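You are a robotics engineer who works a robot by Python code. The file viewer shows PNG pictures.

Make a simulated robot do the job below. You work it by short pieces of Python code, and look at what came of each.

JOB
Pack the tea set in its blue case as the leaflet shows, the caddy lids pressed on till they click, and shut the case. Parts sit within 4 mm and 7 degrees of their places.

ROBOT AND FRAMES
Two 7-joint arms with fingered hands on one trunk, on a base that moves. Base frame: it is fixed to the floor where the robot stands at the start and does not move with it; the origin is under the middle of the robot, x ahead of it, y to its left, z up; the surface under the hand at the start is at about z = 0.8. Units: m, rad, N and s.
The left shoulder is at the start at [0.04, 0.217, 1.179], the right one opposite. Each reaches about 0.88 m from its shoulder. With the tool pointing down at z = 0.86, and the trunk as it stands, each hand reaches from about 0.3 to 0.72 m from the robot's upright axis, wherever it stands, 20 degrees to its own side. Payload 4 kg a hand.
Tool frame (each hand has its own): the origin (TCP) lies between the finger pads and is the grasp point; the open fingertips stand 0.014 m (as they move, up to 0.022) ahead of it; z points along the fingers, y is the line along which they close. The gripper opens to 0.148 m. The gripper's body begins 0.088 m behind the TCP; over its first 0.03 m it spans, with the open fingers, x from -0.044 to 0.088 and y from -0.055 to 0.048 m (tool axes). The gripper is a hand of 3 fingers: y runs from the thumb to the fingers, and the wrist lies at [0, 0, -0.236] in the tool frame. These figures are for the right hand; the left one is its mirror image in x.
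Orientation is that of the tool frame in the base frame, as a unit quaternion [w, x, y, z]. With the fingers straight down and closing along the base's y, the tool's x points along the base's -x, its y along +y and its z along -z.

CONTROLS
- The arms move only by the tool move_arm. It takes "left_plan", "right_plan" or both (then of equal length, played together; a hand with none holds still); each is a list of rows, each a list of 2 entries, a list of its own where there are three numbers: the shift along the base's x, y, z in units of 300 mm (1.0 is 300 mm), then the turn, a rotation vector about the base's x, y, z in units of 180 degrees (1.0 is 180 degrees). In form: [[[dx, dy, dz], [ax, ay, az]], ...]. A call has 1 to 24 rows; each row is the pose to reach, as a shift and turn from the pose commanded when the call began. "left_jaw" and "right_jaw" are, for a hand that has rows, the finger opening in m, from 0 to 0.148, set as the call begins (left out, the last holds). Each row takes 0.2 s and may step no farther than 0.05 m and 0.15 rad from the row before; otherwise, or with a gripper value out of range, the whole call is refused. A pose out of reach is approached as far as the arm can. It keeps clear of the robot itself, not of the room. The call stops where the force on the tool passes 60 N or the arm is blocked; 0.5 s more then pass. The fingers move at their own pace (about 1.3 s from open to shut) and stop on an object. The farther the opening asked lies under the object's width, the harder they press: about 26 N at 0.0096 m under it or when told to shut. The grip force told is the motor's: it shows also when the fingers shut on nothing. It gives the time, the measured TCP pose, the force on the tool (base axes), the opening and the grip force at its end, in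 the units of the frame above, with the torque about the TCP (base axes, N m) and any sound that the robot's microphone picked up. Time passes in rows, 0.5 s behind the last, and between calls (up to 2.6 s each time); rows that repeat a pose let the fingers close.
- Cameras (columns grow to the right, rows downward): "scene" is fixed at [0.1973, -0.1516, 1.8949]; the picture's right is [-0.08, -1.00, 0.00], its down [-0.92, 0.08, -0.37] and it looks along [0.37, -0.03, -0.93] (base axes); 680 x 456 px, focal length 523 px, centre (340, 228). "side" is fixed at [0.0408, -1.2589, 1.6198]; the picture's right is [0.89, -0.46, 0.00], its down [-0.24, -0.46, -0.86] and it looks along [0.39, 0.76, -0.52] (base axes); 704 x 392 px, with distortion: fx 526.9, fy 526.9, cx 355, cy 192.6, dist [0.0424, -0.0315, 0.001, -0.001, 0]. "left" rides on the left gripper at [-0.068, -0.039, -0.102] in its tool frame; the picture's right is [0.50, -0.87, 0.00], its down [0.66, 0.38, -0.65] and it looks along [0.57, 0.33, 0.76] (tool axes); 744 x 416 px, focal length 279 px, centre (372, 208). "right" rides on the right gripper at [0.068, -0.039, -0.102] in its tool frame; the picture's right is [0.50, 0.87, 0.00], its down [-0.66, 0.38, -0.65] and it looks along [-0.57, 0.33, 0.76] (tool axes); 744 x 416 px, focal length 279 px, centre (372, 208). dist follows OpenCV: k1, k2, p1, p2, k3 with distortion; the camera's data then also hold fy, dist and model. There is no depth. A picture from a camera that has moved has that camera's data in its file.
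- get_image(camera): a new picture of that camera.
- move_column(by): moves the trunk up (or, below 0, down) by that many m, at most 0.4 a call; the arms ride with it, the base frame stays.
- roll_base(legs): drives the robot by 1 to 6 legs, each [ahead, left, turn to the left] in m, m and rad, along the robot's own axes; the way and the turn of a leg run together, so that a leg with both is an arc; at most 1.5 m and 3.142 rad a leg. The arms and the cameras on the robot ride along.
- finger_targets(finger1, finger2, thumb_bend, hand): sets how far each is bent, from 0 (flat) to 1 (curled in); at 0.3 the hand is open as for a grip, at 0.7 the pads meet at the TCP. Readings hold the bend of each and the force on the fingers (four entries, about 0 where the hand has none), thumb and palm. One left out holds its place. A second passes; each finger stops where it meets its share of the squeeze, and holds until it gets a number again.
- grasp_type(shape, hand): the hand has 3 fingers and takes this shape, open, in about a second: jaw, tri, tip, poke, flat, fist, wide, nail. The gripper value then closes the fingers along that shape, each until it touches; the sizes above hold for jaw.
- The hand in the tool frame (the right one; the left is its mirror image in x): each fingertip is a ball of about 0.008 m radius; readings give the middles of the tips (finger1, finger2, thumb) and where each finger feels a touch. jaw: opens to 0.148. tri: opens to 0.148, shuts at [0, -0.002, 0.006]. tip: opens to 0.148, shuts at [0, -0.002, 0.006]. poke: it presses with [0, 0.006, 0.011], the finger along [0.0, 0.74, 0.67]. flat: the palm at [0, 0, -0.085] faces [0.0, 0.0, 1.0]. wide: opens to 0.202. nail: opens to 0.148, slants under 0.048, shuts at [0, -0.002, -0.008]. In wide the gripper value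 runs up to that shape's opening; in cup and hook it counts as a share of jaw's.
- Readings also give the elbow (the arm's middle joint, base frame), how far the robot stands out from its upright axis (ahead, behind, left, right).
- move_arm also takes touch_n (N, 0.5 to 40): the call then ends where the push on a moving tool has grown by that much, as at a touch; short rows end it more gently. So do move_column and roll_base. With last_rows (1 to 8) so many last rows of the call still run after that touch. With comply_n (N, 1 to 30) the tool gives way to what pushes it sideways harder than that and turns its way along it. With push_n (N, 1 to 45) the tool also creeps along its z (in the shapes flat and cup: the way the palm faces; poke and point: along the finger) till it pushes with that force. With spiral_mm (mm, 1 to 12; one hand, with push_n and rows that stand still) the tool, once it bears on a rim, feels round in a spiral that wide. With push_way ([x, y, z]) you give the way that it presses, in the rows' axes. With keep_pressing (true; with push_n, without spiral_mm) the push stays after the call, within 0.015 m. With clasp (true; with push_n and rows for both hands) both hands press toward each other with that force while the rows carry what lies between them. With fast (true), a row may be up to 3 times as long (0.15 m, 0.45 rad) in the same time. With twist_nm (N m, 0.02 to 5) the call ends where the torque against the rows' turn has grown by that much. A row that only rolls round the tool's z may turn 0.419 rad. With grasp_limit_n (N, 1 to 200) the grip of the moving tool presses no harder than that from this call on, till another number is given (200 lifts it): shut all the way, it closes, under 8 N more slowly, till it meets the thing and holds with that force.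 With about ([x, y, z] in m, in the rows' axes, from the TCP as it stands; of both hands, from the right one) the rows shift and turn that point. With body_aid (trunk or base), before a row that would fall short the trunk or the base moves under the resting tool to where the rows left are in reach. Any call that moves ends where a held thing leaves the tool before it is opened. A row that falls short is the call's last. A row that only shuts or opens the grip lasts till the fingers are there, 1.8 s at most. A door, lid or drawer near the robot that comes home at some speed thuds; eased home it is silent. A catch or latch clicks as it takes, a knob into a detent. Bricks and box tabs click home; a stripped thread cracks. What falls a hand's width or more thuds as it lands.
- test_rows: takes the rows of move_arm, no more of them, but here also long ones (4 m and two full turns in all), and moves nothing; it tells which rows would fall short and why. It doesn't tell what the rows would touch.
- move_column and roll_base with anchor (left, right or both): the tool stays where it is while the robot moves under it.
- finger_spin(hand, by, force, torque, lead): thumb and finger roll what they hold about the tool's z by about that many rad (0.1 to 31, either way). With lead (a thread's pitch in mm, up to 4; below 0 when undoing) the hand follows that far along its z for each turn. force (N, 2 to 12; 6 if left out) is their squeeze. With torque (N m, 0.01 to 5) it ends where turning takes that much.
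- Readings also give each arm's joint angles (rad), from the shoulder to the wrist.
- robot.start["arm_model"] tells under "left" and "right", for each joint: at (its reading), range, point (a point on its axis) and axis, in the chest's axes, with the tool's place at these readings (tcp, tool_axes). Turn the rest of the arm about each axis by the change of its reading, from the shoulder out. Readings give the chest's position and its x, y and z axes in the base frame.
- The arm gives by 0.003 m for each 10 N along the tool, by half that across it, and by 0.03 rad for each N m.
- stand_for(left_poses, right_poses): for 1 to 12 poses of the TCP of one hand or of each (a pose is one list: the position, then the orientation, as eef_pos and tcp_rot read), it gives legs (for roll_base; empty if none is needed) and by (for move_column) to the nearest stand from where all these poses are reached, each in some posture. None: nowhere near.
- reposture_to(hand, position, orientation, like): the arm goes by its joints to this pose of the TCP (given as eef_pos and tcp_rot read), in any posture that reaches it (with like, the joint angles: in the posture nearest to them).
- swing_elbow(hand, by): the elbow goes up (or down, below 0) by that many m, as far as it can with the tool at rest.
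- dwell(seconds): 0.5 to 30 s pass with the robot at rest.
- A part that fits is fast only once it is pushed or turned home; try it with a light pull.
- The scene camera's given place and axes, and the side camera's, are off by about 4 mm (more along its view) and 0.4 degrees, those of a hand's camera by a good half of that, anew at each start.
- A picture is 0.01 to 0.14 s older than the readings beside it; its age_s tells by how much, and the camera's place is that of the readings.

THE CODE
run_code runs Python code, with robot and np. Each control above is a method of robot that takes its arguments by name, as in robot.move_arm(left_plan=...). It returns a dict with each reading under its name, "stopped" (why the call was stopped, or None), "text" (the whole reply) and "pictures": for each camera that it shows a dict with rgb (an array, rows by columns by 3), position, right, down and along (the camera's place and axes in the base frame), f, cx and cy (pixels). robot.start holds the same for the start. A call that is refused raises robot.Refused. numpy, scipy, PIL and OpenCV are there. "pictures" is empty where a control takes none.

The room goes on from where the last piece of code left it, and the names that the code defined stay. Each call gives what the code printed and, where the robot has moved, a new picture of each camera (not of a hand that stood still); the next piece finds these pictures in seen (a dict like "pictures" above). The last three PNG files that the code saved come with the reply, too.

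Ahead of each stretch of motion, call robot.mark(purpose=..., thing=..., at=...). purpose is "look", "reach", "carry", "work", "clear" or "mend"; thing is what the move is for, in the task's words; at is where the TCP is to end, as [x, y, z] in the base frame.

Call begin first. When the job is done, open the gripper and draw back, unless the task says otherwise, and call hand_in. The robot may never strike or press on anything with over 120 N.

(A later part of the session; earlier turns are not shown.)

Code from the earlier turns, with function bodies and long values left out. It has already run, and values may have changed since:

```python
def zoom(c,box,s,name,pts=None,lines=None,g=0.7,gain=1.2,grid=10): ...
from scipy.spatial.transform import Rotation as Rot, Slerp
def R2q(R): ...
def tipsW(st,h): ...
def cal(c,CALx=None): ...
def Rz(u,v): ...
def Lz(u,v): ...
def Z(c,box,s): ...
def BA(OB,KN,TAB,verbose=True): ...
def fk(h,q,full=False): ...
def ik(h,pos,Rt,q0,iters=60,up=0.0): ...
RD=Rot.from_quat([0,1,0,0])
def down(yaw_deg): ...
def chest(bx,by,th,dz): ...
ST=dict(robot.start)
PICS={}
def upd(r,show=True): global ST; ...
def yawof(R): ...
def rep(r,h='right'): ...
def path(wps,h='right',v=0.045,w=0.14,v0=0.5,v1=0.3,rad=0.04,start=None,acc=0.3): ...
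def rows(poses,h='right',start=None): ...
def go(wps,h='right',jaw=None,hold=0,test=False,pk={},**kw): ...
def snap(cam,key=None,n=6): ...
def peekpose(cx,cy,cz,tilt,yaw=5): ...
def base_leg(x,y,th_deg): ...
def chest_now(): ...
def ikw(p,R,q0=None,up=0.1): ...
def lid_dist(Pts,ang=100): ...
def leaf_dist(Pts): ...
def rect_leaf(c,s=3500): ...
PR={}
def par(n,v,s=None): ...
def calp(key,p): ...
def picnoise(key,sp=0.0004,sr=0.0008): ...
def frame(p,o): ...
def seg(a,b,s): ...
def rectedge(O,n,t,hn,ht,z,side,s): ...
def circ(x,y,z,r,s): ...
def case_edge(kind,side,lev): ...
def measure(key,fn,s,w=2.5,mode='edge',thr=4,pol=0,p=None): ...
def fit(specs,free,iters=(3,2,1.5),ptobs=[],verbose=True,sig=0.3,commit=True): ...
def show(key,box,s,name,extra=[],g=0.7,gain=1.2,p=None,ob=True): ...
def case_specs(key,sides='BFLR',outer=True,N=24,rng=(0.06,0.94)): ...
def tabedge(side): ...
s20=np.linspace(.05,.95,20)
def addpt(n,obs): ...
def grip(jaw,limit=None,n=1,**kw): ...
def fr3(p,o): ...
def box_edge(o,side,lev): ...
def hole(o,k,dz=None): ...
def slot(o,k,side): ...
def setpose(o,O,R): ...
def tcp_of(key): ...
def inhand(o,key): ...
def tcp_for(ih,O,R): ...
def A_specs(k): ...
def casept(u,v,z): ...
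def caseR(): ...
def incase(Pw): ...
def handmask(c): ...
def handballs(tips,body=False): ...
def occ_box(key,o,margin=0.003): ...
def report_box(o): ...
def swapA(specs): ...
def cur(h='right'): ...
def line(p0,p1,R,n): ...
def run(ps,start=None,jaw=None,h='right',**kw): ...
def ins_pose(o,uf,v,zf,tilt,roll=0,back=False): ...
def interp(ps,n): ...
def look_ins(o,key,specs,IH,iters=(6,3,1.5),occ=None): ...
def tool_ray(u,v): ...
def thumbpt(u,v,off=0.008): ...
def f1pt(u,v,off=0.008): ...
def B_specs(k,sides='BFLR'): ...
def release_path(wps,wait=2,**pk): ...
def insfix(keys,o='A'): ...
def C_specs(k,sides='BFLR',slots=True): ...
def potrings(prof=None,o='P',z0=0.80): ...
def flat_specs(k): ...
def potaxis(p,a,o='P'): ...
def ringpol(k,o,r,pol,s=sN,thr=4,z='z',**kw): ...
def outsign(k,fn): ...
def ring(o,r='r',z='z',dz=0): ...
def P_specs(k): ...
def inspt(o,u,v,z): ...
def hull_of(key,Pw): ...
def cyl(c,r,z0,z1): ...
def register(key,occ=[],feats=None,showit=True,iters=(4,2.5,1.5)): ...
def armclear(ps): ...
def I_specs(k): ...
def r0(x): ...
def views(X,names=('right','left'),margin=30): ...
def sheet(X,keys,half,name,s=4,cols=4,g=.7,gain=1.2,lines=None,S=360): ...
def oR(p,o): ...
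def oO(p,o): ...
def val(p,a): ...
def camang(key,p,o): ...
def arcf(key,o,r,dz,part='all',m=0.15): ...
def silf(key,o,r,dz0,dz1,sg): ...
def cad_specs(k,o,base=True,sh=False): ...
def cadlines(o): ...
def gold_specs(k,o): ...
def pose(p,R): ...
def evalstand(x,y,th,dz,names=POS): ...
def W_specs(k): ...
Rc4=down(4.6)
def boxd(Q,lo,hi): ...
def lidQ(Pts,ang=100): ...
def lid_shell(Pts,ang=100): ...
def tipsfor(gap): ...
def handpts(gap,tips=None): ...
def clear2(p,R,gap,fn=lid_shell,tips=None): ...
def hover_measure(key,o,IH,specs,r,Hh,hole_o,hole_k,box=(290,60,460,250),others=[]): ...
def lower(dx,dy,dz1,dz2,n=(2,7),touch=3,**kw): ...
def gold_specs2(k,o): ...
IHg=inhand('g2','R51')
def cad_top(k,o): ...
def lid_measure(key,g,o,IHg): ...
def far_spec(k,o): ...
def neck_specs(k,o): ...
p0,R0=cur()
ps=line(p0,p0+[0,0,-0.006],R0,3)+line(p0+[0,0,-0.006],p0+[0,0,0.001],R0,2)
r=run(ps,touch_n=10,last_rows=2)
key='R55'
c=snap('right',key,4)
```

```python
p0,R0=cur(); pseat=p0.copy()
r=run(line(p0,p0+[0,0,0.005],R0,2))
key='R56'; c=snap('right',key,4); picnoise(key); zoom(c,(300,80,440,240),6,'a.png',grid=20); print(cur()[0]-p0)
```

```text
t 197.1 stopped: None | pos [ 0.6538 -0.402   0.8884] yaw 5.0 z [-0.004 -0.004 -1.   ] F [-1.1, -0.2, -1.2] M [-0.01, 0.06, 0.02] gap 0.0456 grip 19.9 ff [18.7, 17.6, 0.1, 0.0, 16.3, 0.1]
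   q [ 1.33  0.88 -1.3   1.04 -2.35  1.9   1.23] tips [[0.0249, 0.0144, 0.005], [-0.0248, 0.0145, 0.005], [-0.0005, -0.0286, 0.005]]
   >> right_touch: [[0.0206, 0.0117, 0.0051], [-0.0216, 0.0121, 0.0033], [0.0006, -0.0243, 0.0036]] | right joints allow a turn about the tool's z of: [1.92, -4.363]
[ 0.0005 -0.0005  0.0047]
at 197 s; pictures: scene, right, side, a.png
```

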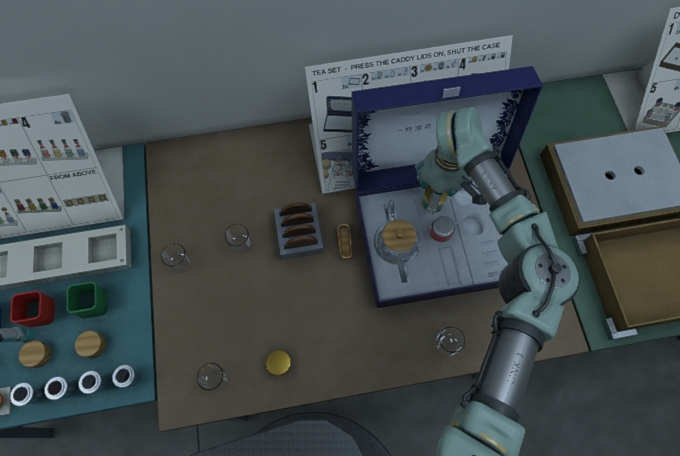

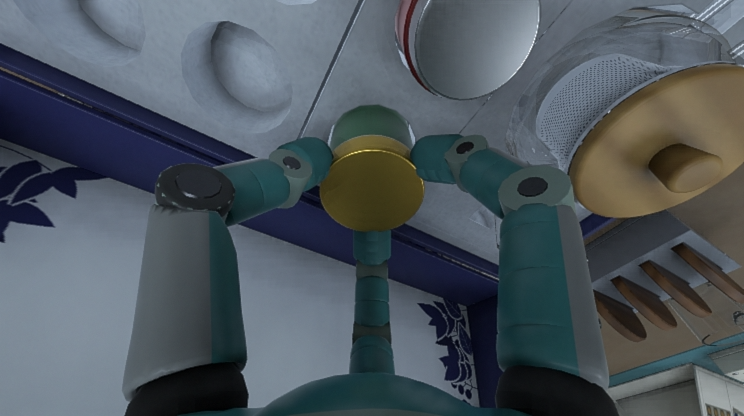

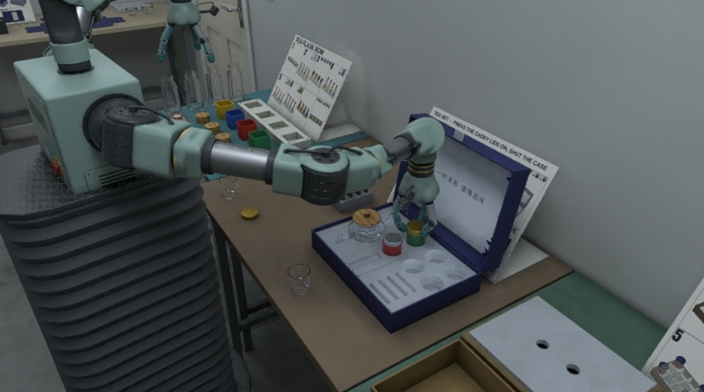

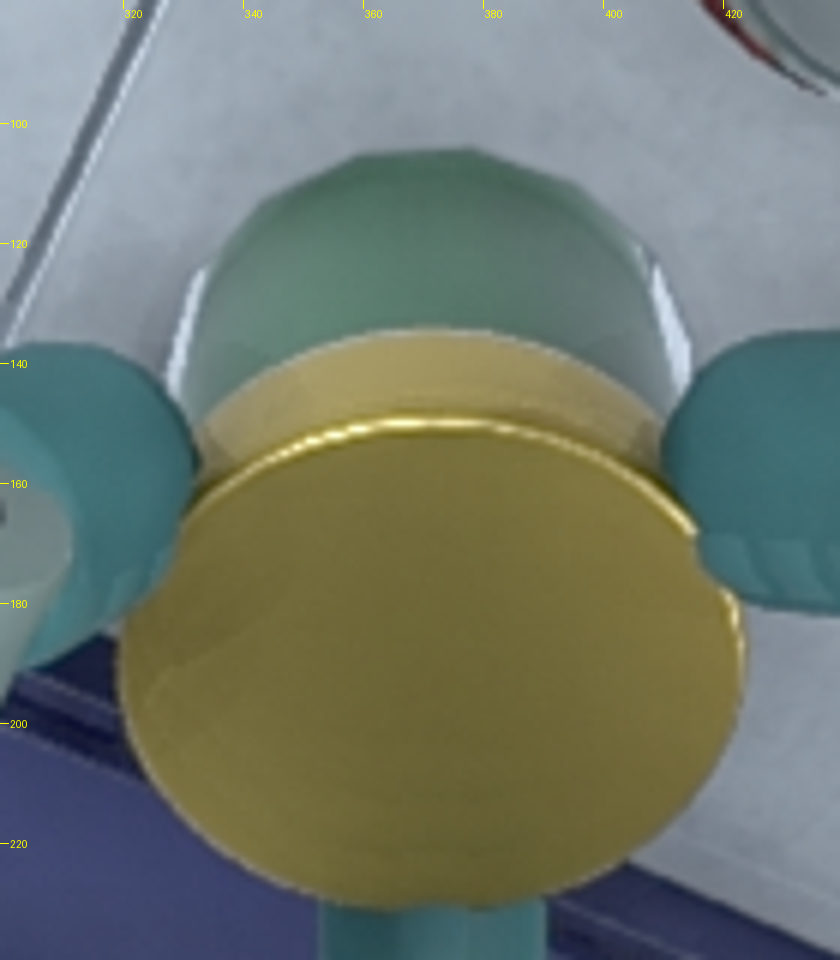

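```python
p0,R0=cur()
r=run(line(p0,p0+[0,0,-0.0055],R0,2))
p0,R0=cur(); G=oO(PR,'g1')
robot.mark(purpose='reach',thing='second gold caddy lid',at=[float(G[0]),float(G[1]),0.815])
wps=[(p0+[0,0,0.07],Rc4,0.04),([0.40,-0.11,0.925],Rc4,0.06),([G[0],G[1],0.865],Rc4,0.02),([G[0],G[1],0.838],Rc4)]
ps=release_path(wps,wait=1,v0=0.3)
t=robot.test_rows(right_plan=rows(ps))['text']; print(t)
if 'every row is in reach' in t:
    r=run(ps,jaw=0.064)
    key='R57'; c=snap('right',key,6); picnoise(key); PICS[key]['mask']=handmask(c)
    PR['g1z']=.8133
    fit(gold_specs2(key,'g1'),['g1x','g1y'],iters=(5,3,2),verbose=2); show(key,(250,40,500,260),4,'a.png'); print(tcp_of(key)[0],G)
    snap('scene','S57',6); snap('side','D57',6); zoom(PICS['S57'],(360,170,560,320),6,'b.png',grid=20)
```

```text
t 198.0 stopped: None | pos [ 0.6521 -0.4003  0.884 ] yaw 5.0 z [-0.002 -0.002 -1.   ] F [-0.7, -0.4, -0.2] M [-0.04, 0.02, 0.01] gap 0.0451 grip 19.8 ff [18.8, 17.8, 0.1, 0.0, 16.2, 0.0]
   q [ 1.32  0.87 -1.3   1.04 -2.35  1.89  1.23] tips [[0.0249, 0.0144, 0.005], [-0.0248, 0.0145, 0.005], [-0.0005, -0.0286, 0.005]]
   >> right_touch: [[0.02, 0.0121, 0.0049], [-0.021, 0.0126, 0.0041], [-0.0009, -0.024, 0.0042]] | right joints allow a turn about the tool's z of: [1.92, -4.363]
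every row is in reach
right fingertips at the last pose, as now bent (base frame): [[0.317, -0.03, 0.833], [0.367, -0.026, 0.833], [0.346, -0.071, 0.833]]
t 203.3 stopped: None | pos [ 0.3463 -0.0419  0.8371] yaw 4.6 z [ 0.002  0.004 -1.   ] F [0.4, -0.2, -0.2] M [0.02, -0.03, 0.02] gap 0.0625 grip 0.0 ff [0.1, 0.1, 0.0, 0.1, 0.0, 0.0]
   q [ 1.08  0.4  -1.42  2.18 -2.78  2.23  2.6 ] tips [[0.0341, 0.0196, 0.0065], [-0.0342, 0.0206, 0.0059], [0.0001, -0.0398, 0.0059]]
   >> right joints allow a turn about the tool's z of: [0.524, -6.283]
g1x=0.3430(0.1), g1y=-0.0412(0.1)
R57 g1far n20 -0.72/0.08; R57 g1near n19 -0.13/0.10; R57 g1hl n20 0.09/0.10
[ 0.3465 -0.0393  0.8375] [ 0.3425 -0.0416  0.8131]
at 203 s; pictures: scene, right, side, a.png, b.png
```

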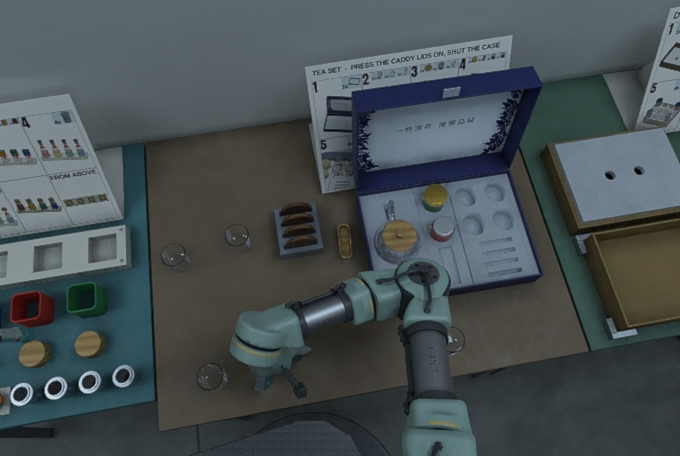

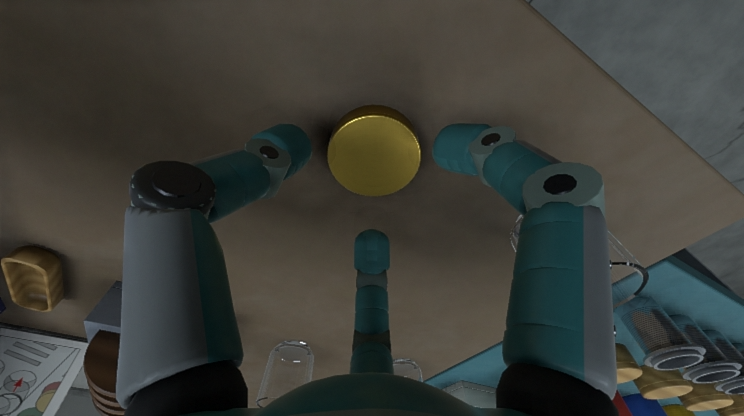

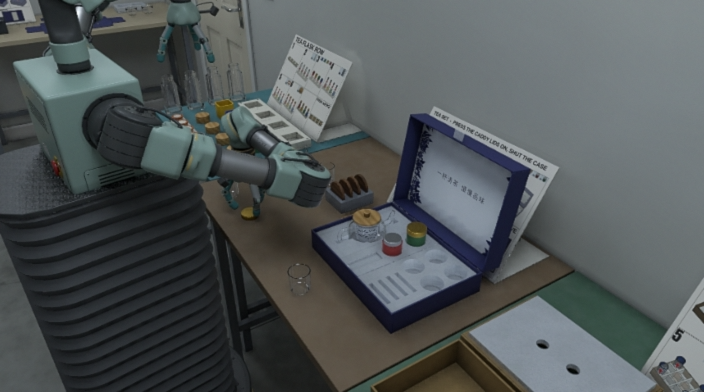

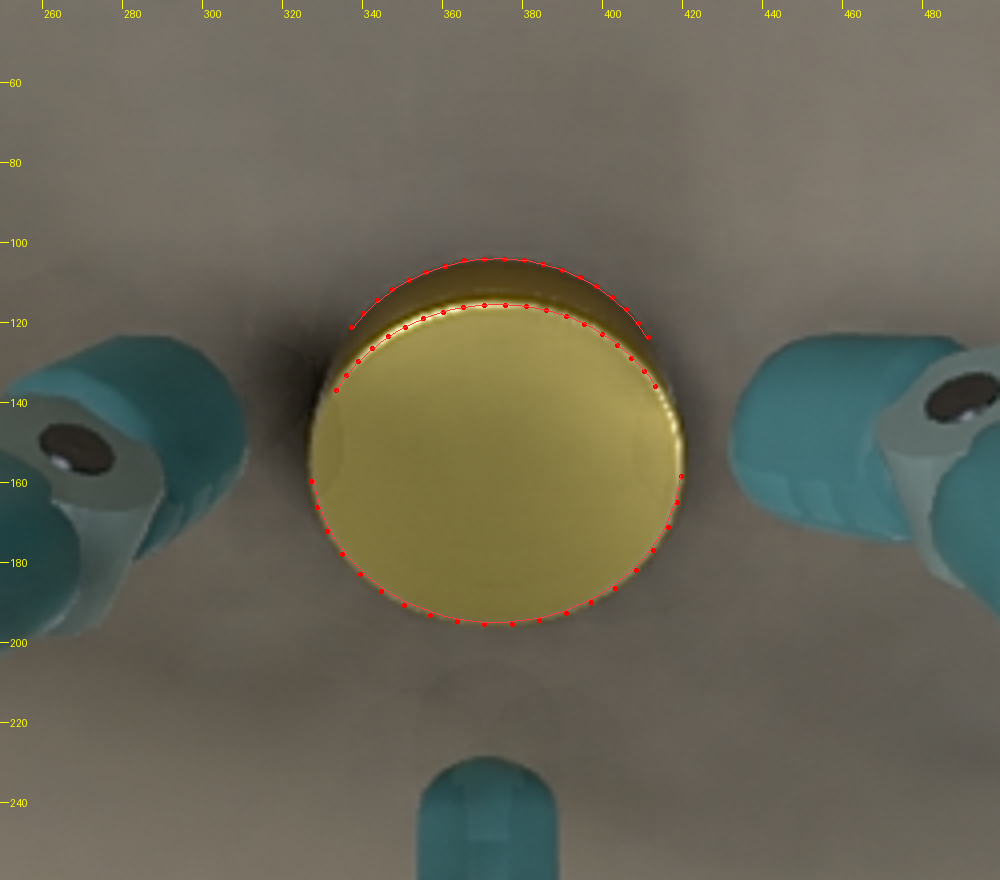

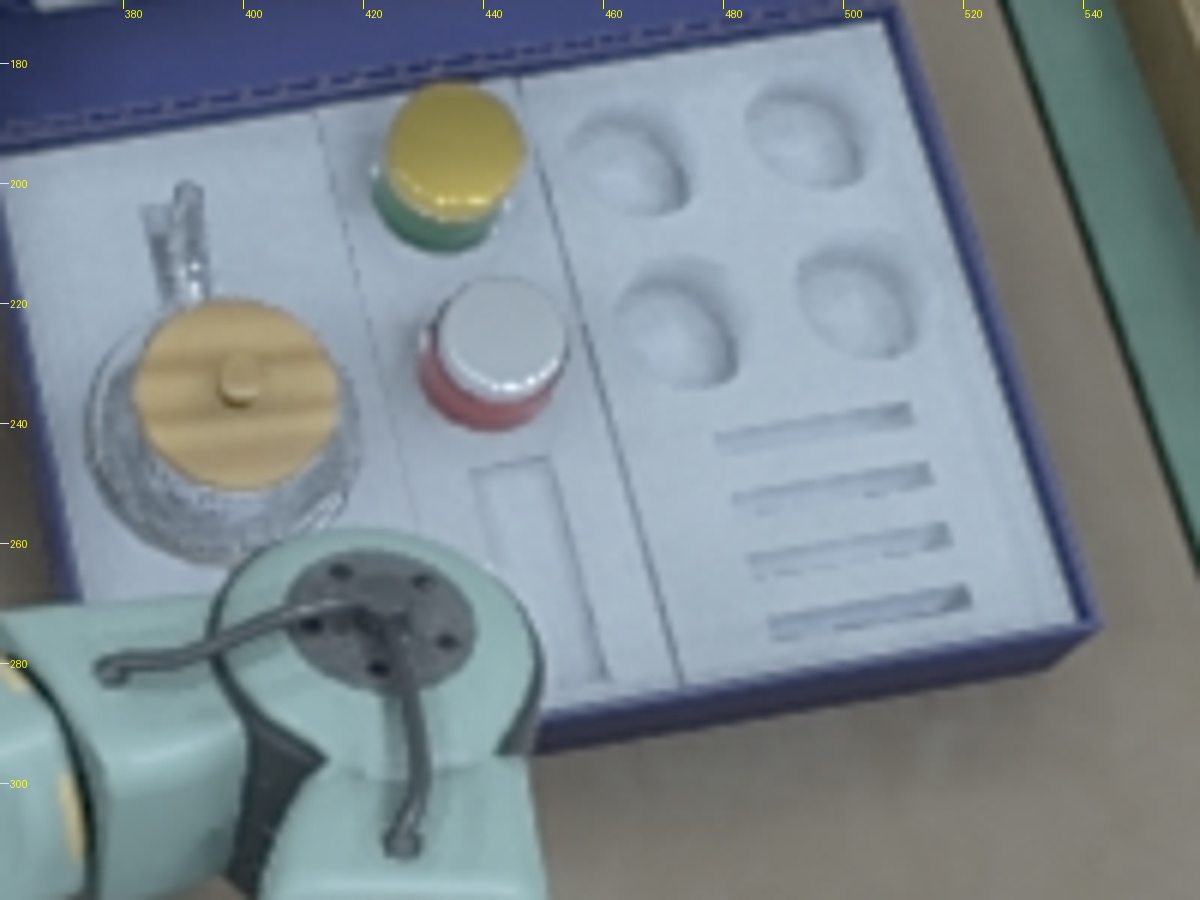

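```python
p0,R0=cur()
r=run(line(p0,p0+[-0.0033,-0.0012,-0.0220],R0,4),touch_n=2)
r=grip(0.0,limit=20,n=2)
key='R58'; c=snap('right',key,4); picnoise(key); PICS[key]['mask']=handmask(c)
pt,Rt=tcp_of(key); setpose('g1',pt+Rt.apply(IHg[0]),Rot.identity())
fit(gold_specs2(key,'g1'),['g1'+a for a in('x','y','z','rx','ry')],iters=(4,2,1.5),verbose=2)
IHg=inhand('g1',key); print(IHg[0],np.degrees((IHg[1]*RD.inv()).as_rotvec()))
ff=ST['right_finger forces']; ok=min(ff[0],ff[1],ff[4])>5 and 0.04<ST['right_finger_gap']<0.052 and np.hypot(PR['g1rx'],PR['g1ry'])<.05
PICS['R52']['occ']=[]; PICS['R56']['mask']=handmask(PICS['R56'])
PR['rdz']=PR['gnz']
if ok:
    p0,R0=cur(); T=np.array([.5830,-.4078,.881])
    robot.mark(purpose='carry',thing='second gold caddy lid',at=[float(T[0]),float(T[1]),0.884])
    wps=[(p0+[0.04,-0.05,0.13],Rc4,0.08),([T[0]-.003,T[1]+.003,0.95],Rc4,0.03),([T[0]-.001,T[1]-.001,0.906],Rc4)]
    r=go(wps,pk=dict(v=0.045,v0=0.2))
    key='R59'; c=snap('right',key,6); picnoise(key); setpose('rd',T,Rot.identity())
    d=lid_measure('R59','g1','rd',IHg)
```

```text
t 204.7 stopped: None | pos [ 0.3398 -0.0419  0.8158] yaw 4.6 z [ 0.002  0.004 -1.   ] F [-0.3, -0.7, 1.0] M [-0.02, 0.0, -0.02] gap 0.0625 grip 0.2 ff [0.0, 0.0, 0.0, 0.1, 0.1, 0.1]
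   q [ 1.04  0.4  -1.44  2.16 -2.82  2.2   2.61] tips [[0.0341, 0.0196, 0.0065], [-0.0342, 0.0206, 0.0059], [0.0001, -0.0398, 0.0059]]
   >> right joints allow a turn about the tool's z of: [0.349, -6.283]
t 206.2 stopped: None | pos [ 0.3396 -0.042   0.8155] yaw 4.6 z [ 0.002  0.004 -1.   ] F [0.2, -0.1, -0.1] M [0.0, 0.0, -0.03] gap 0.0437 grip 19.8 ff [17.7, 19.5, 0.1, 0.0, 19.6, 0.0]
   q [ 1.04  0.4  -1.44  2.16 -2.82  2.2   2.61] tips [[0.0247, 0.0138, 0.0056], [-0.0238, 0.0148, 0.006], [-0.0002, -0.0285, 0.0051]]
   >> left_mean force: [0.14, -0.02, -0.11] | right_mean force: [0.08, 0.15, 0.14] | right_touch: [[0.0203, 0.0117, 0.0039], [-0.0203, 0.0118, 0.005], [0.0002, -0.0222, 0.0042]] | right joints allow a turn about the tool's z of: [0.349, -6.283]
g1x=0.3415(0.1), g1y=-0.0420(0.1), g1z=0.8159(0.2), g1rx=0.0094(8.3), g1ry=0.0136(7.1)
R58 g1far n15 0.00/0.02; R58 g1near n11 0.04/0.06; R58 g1hl n11 -0.07/0.04
[-0.0002 -0.0005 -0.0017] [-0.4626  0.918   4.5612]
t 210.6 stopped: None | pos [ 0.5833 -0.4105  0.9073] yaw 4.5 z [ 0.    -0.004 -1.   ] F [-0.2, 0.7, -0.6] M [0.0, 0.0, 0.0] gap 0.0435 grip 19.7 ff [16.7, 20.0, 0.0, 0.1, 19.4, 0.0]
   q [ 1.3   1.09 -1.29  1.46 -2.33  1.94  1.42] tips [[0.0247, 0.0138, 0.0056], [-0.0238, 0.0148, 0.006], [-0.0002, -0.0285, 0.0051]]
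   >> right_touch: [[0.0196, 0.0124, 0.0037], [-0.0208, 0.012, 0.005], [0.0009, -0.0239, 0.0043]] | right joints allow a turn about the tool's z of: [1.92, -4.538]
R59c_0=0.0006(0.2), R59c_1=-0.0013(0.2), R59c_2=-0.0003(0.1), R59c_3=0.0016(0.7), R59c_4=0.0003(0.7), R59c_5=-0.0010(0.4)
R59c q1 n24 -0.48/0.35; R59c q2 n11 -0.58/0.26; R59c q3 n11 -0.88/0.11; R59c q4 n23 -0.80/0.34; R59c h3 n3 -0.93/0.36; R59c AB n6 -0.02/0.05; R59c BB n18 0.15/0.03; R59c CB n15 0.00/0.04; R59c BL n15 -0.04/0.04; R59c CR n11 0.05/0.05; R59c coL n4 0.99/0.07
g1x=0.5838(0.1), g1y=-0.4091(0.1), g1z=0.9077(0.2), g1rx=-0.0151(8.0), g1ry=0.0196(8.6)
R59 g1far n11 0.01/0.06; R59 g1near n14 -0.07/0.11; R59 g1hl n11 0.06/0.05
rdx=0.5825(0.1), rdy=-0.4072(0.1)
R59c nb n20 0.09/0.04; R59c hl n16 -0.29/0.33
lid [ 0.5838 -0.4091  0.9077] caddy seen [ 0.5825 -0.4072  0.881 ] stored [ 0.583  -0.4078  0.881 ] shift [-0.0013  0.0019 -0.0267]
at 211 s; pictures: scene, right, side, b.png
```

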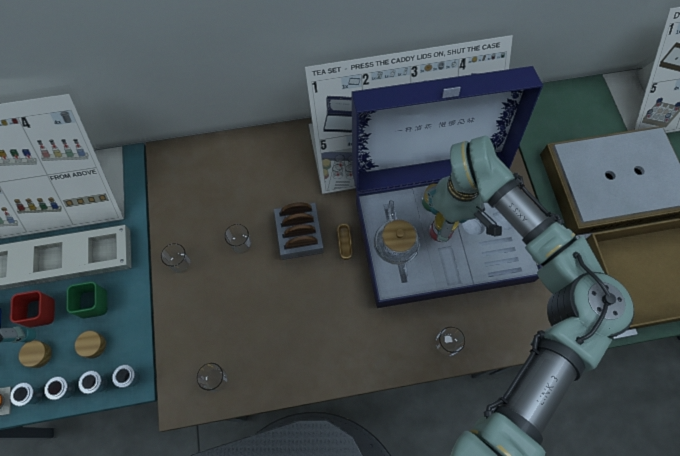

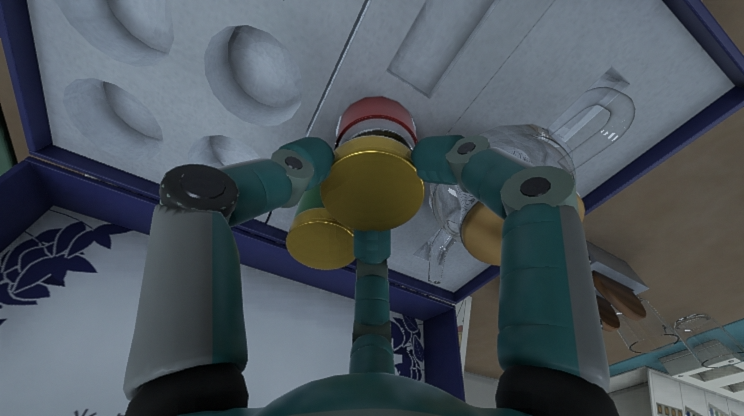

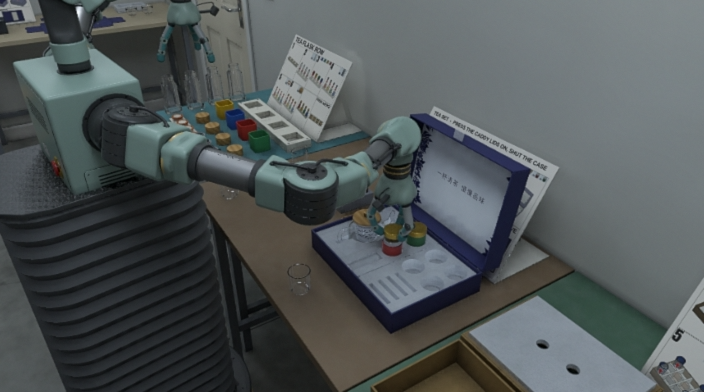

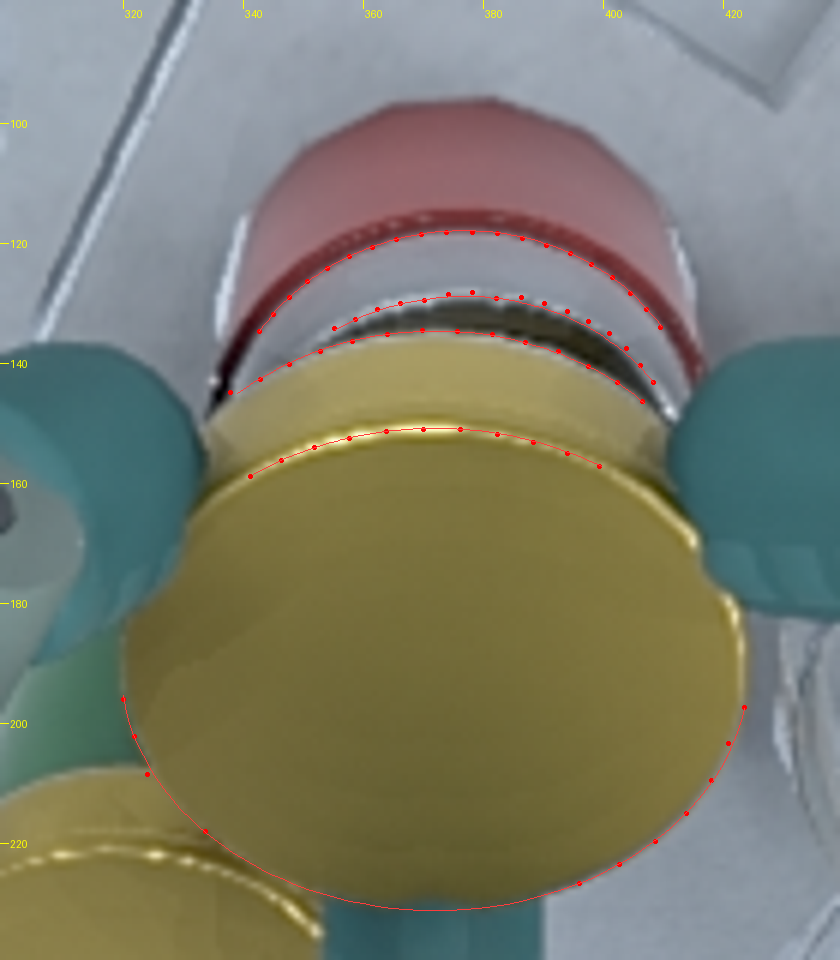

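```python
setpose('rd',[.5825,-.4072,.881],Rot.identity())
p0,R0=cur()
r=run(line(p0,p0+[-0.0013,0.0020,-0.0102],R0,3))
key='R60'; c=snap('right',key,6); picnoise(key)
d=lid_measure('R60','g1','rd',IHg)
```

```text
t 211.6 stopped: None | pos [ 0.5822 -0.408   0.8966] yaw 4.5 z [ 0.    -0.004 -1.   ] F [0.4, 0.4, 0.7] M [0.02, -0.04, 0.01] gap 0.0435 grip 19.7 ff [16.8, 20.0, 0.0, 0.1, 19.4, 0.0]
   q [ 1.27  1.09 -1.29  1.47 -2.33  1.92  1.44] tips [[0.0247, 0.0138, 0.0056], [-0.0238, 0.0148, 0.006], [-0.0002, -0.0285, 0.0051]]
   >> right_touch: [[0.0206, 0.012, 0.0043], [-0.0215, 0.012, 0.0045], [-0.0008, -0.0232, 0.0035]] | right joints allow a turn about the tool's z of: [1.92, -4.538]
R60c_0=-0.0001(0.2), R60c_1=-0.0002(0.2), R60c_2=0.0005(0.1), R60c_3=0.0013(0.6), R60c_4=-0.0006(0.7), R60c_5=-0.0014(0.4)
R60c h2 n4 0.26/0.44; R60c q1 n23 -0.55/0.34; R60c q2 n7 -0.46/0.22; R60c q3 n9 -0.78/0.14; R60c q4 n22 -0.73/0.42; R60c AB n6 -0.02/0.02; R60c BB n18 0.11/0.04; R60c CB n15 -0.07/0.04; R60c BL n14 0.04/0.06; R60c CR n10 0.02/0.02; R60c coL n7 1.21/0.21
g1x=0.5833(0.2), g1y=-0.4067(0.2), g1z=0.8969(0.3), g1rx=-0.0002(9.6), g1ry=-0.0058(9.4)
R60 g1far n15 -0.07/0.39; R60 g1near n14 0.04/0.25; R60 g1hl n12 -0.10/0.10
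rdx=0.5824(0.1), rdy=-0.4074(0.1)
R60c nb n20 -0.01/0.04
lid [ 0.5833 -0.4067  0.8969] caddy seen [ 0.5824 -0.4074  0.881 ] stored [ 0.5825 -0.4072  0.881 ] shift [-0.0009 -0.0007 -0.0159]
at 212 s; pictures: scene, right, side, b.png
```

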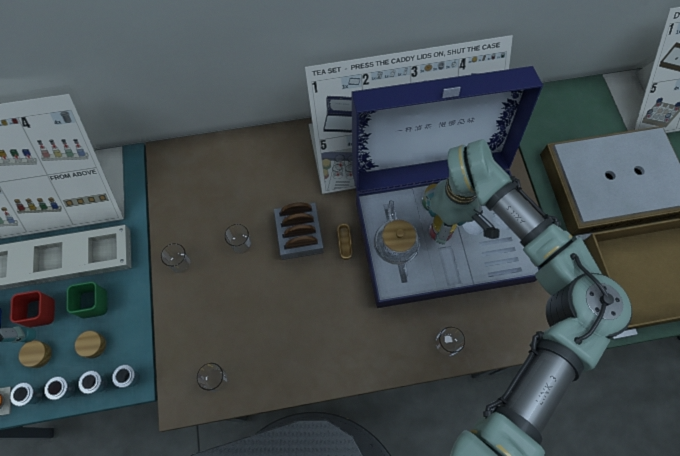

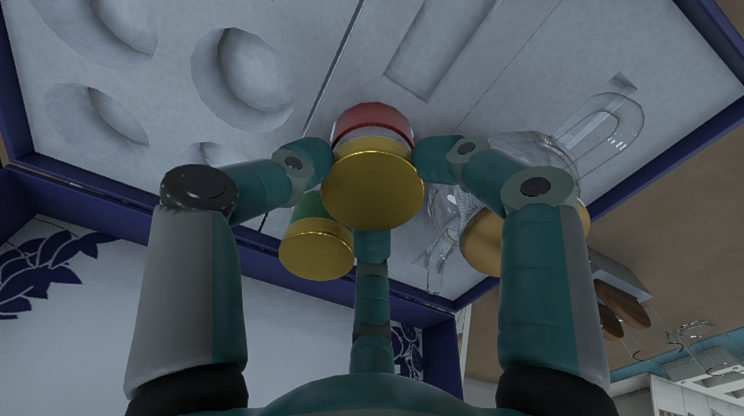

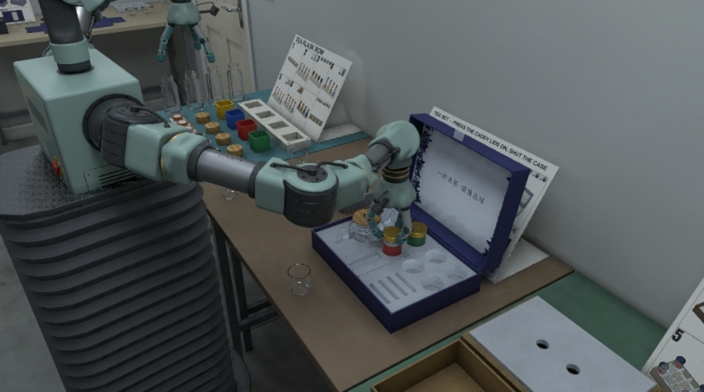

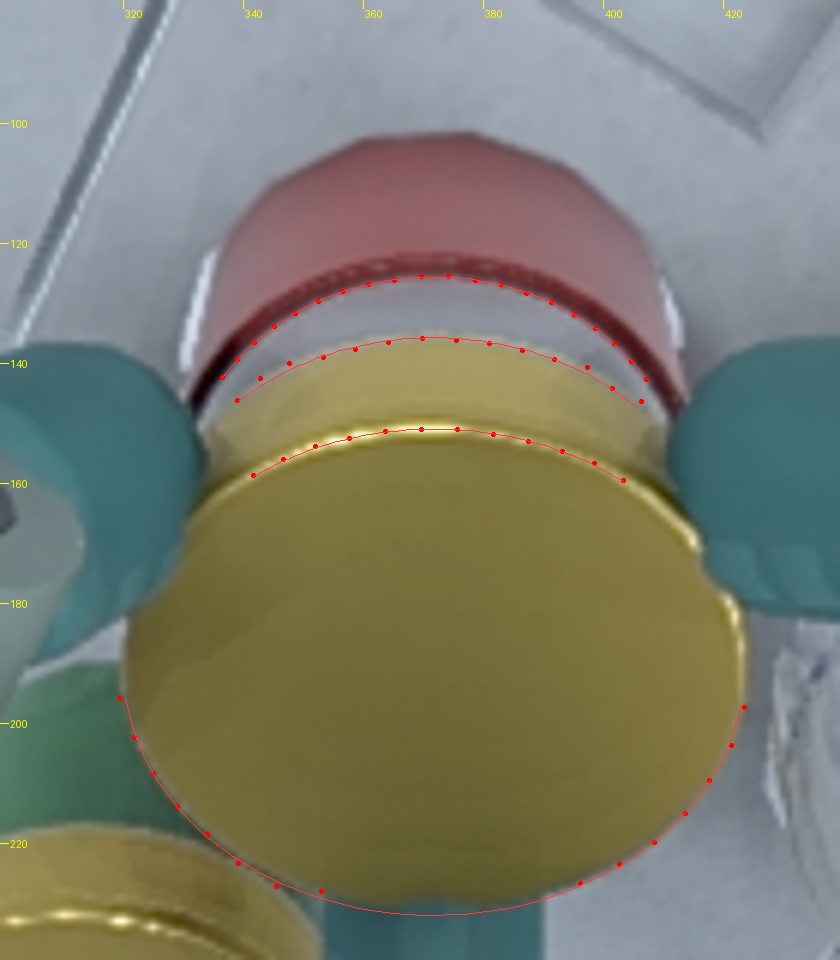

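```python
robot.mark(purpose='work',thing='second gold caddy lid',at=[float(PR['rdx']),float(PR['rdy']),0.883])
r=lower(-0.0005,-0.0004,0.002,0.018,n=(1,6),touch=7)
key='R61'; c=snap('right',key,4); picnoise(key); zoom(c,(300,80,440,240),6,'a.png',grid=20)
```

```text
t 213.8 stopped: stopped in row 7 (right hand): the force on the tool changed by as much as was asked; the commanded pose now lies on the row's line, as far along as the tool got | pos [ 0.581  -0.4084  0.8828] yaw 4.6 z [ 0.002 -0.002 -1.   ] F [-0.3, 0.1, 2.4] M [-0.03, -0.04, -0.06] gap 0.0437 grip 20.1 ff [17.1, 20.3, 0.0, 0.0, 19.5, 0.0]
   q [ 1.24  1.09 -1.28  1.46 -2.33  1.88  1.45] tips [[0.0247, 0.0138, 0.0056], [-0.0249, 0.0137, 0.0056], [-0.0002, -0.0285, 0.0051]]
   >> right_touch: [[0.0196, 0.0122, 0.0038], [-0.0211, 0.0118, 0.0048], [-0.0004, -0.0234, 0.0047]] | right joints allow a turn about the tool's z of: [1.92, -4.538] | heard: snap | stopped in row 7 (right hand): the force on the tool changed by as much as was asked; the commanded pose now lies on the row's line, as far along as the tool got
moved [-0.0012 -0.0004 -0.0138]
at 214 s; pictures: scene, right, side, a.png
```

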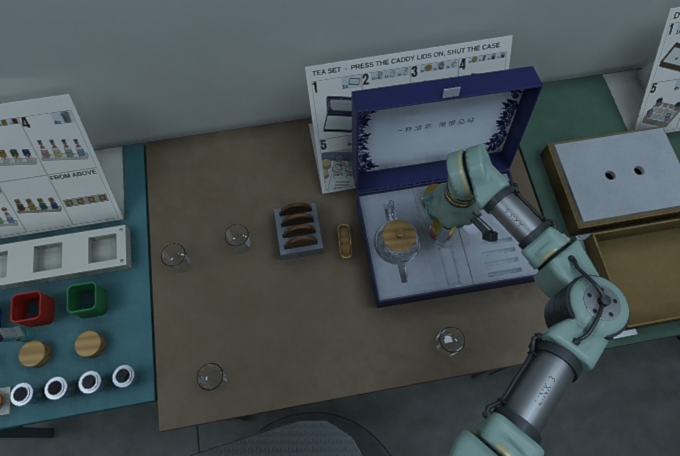

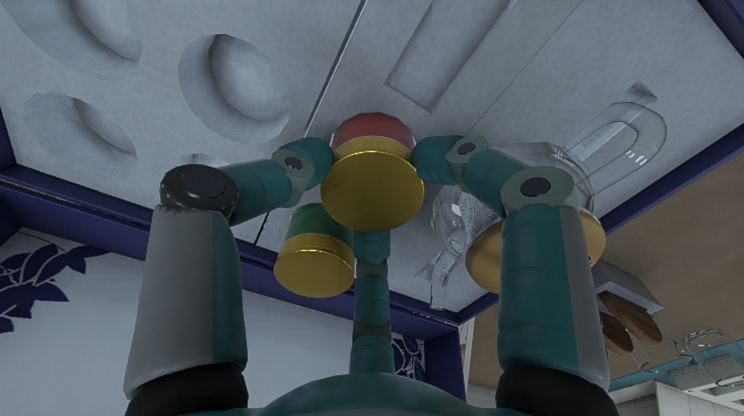

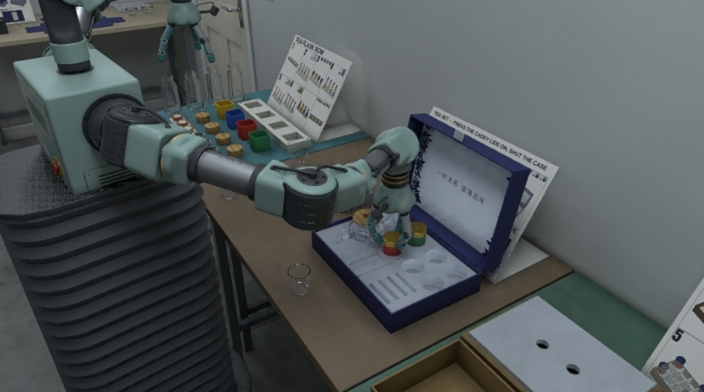

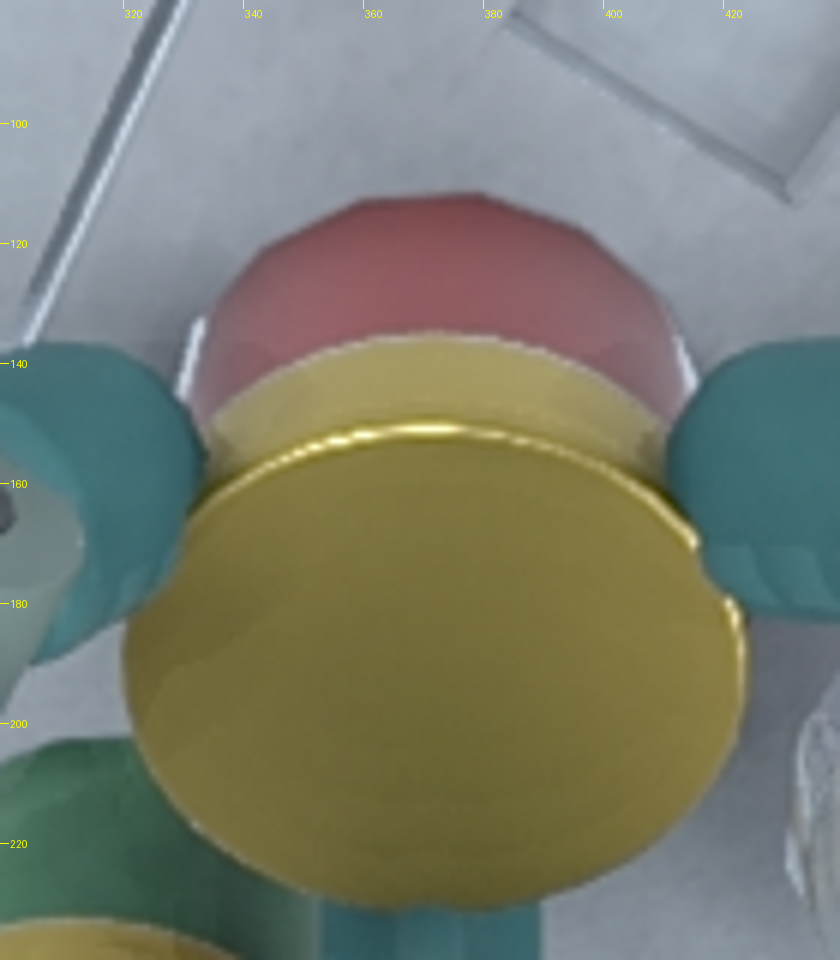

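```python
X=[0.60,-0.19,0.808]
V=views(X); print([(v[0],v[1],v[2],float(v[3])) for v in V])
sheet(X,['R36','R45','R37','R57','R0','R1','R25','R32','S57','D57','R2','R3'],0.055,'a.png')
print([k for k in PICS if k[0] in 'L'])
zoom(PICS['R2'],(0,0,744,416),2,'b.png',grid=20)
zoom(PICS['R1'],(0,0,744,416),2,'c.png',grid=20)
```

```text
[('R0', 387, 195, 0.548), ('R1', 351, 145, 0.479), ('R2', 345, 155, 0.599), ('R3', 210, 280, 0.43), ('R6', 547, 263, 0.302), ('R7', 555, 281, 0.286), ('R8', 554, 295, 0.282), ('R9', 577, 318, 0.256), ('R13', 460, 210, 0.259), ('R14', 469, 251, 0.23), ('R15', 501, 217, 0.319), ('R16', 484, 232, 0.265), ('R17', 464, 198, 0.297), ('R25', 427, 149, 0.328), ('R29', 455, 214, 0.264), ('R30', 462, 246, 0.233), ('R31', 465, 246, 0.234), ('R34', 446, 178, 0.306), ('R35', 459, 216, 0.262), ('R36', 422, 195, 0.324), ('R37', 288, 344, 0.329), ('R38', 284, 366, 0.312), ('R39', 439, 201, 0.288), ('R40', 442, 219, 0.271), ('R41', 449, 349, 0.433), ('R42', 453, 370, 0.412), ('R43', 589, 191, 0.26), ('R44', 621, 219, 0.23), ('R45', 284, 212, 0.253), ('R46', 274, 242, 0.228), ('R47', 528, 233, 0.299), ('R48', 531, 240, 0.296), ('R49', 548, 268, 0.269), ('R50', 220, 338, 0.291), ('R51', 213, 360, 0.275), ('R52', 595, 192, 0.257), ('R53', 601, 202, 0.248), ('R54', 608, 211, 0.24), ('R55', 608, 211, 0.24), ('R56', 607, 206, 0.242), ('R57', 53, 288, 0.234), ('R58', 31, 318, 0.22), ('R59', 534, 241, 0.295), ('R60', 536, 248, 0.288), ('R61', 543, 258, 0.278)]
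['L0', 'L1']
at 214 s; pictures: a.png, b.png, c.png
```

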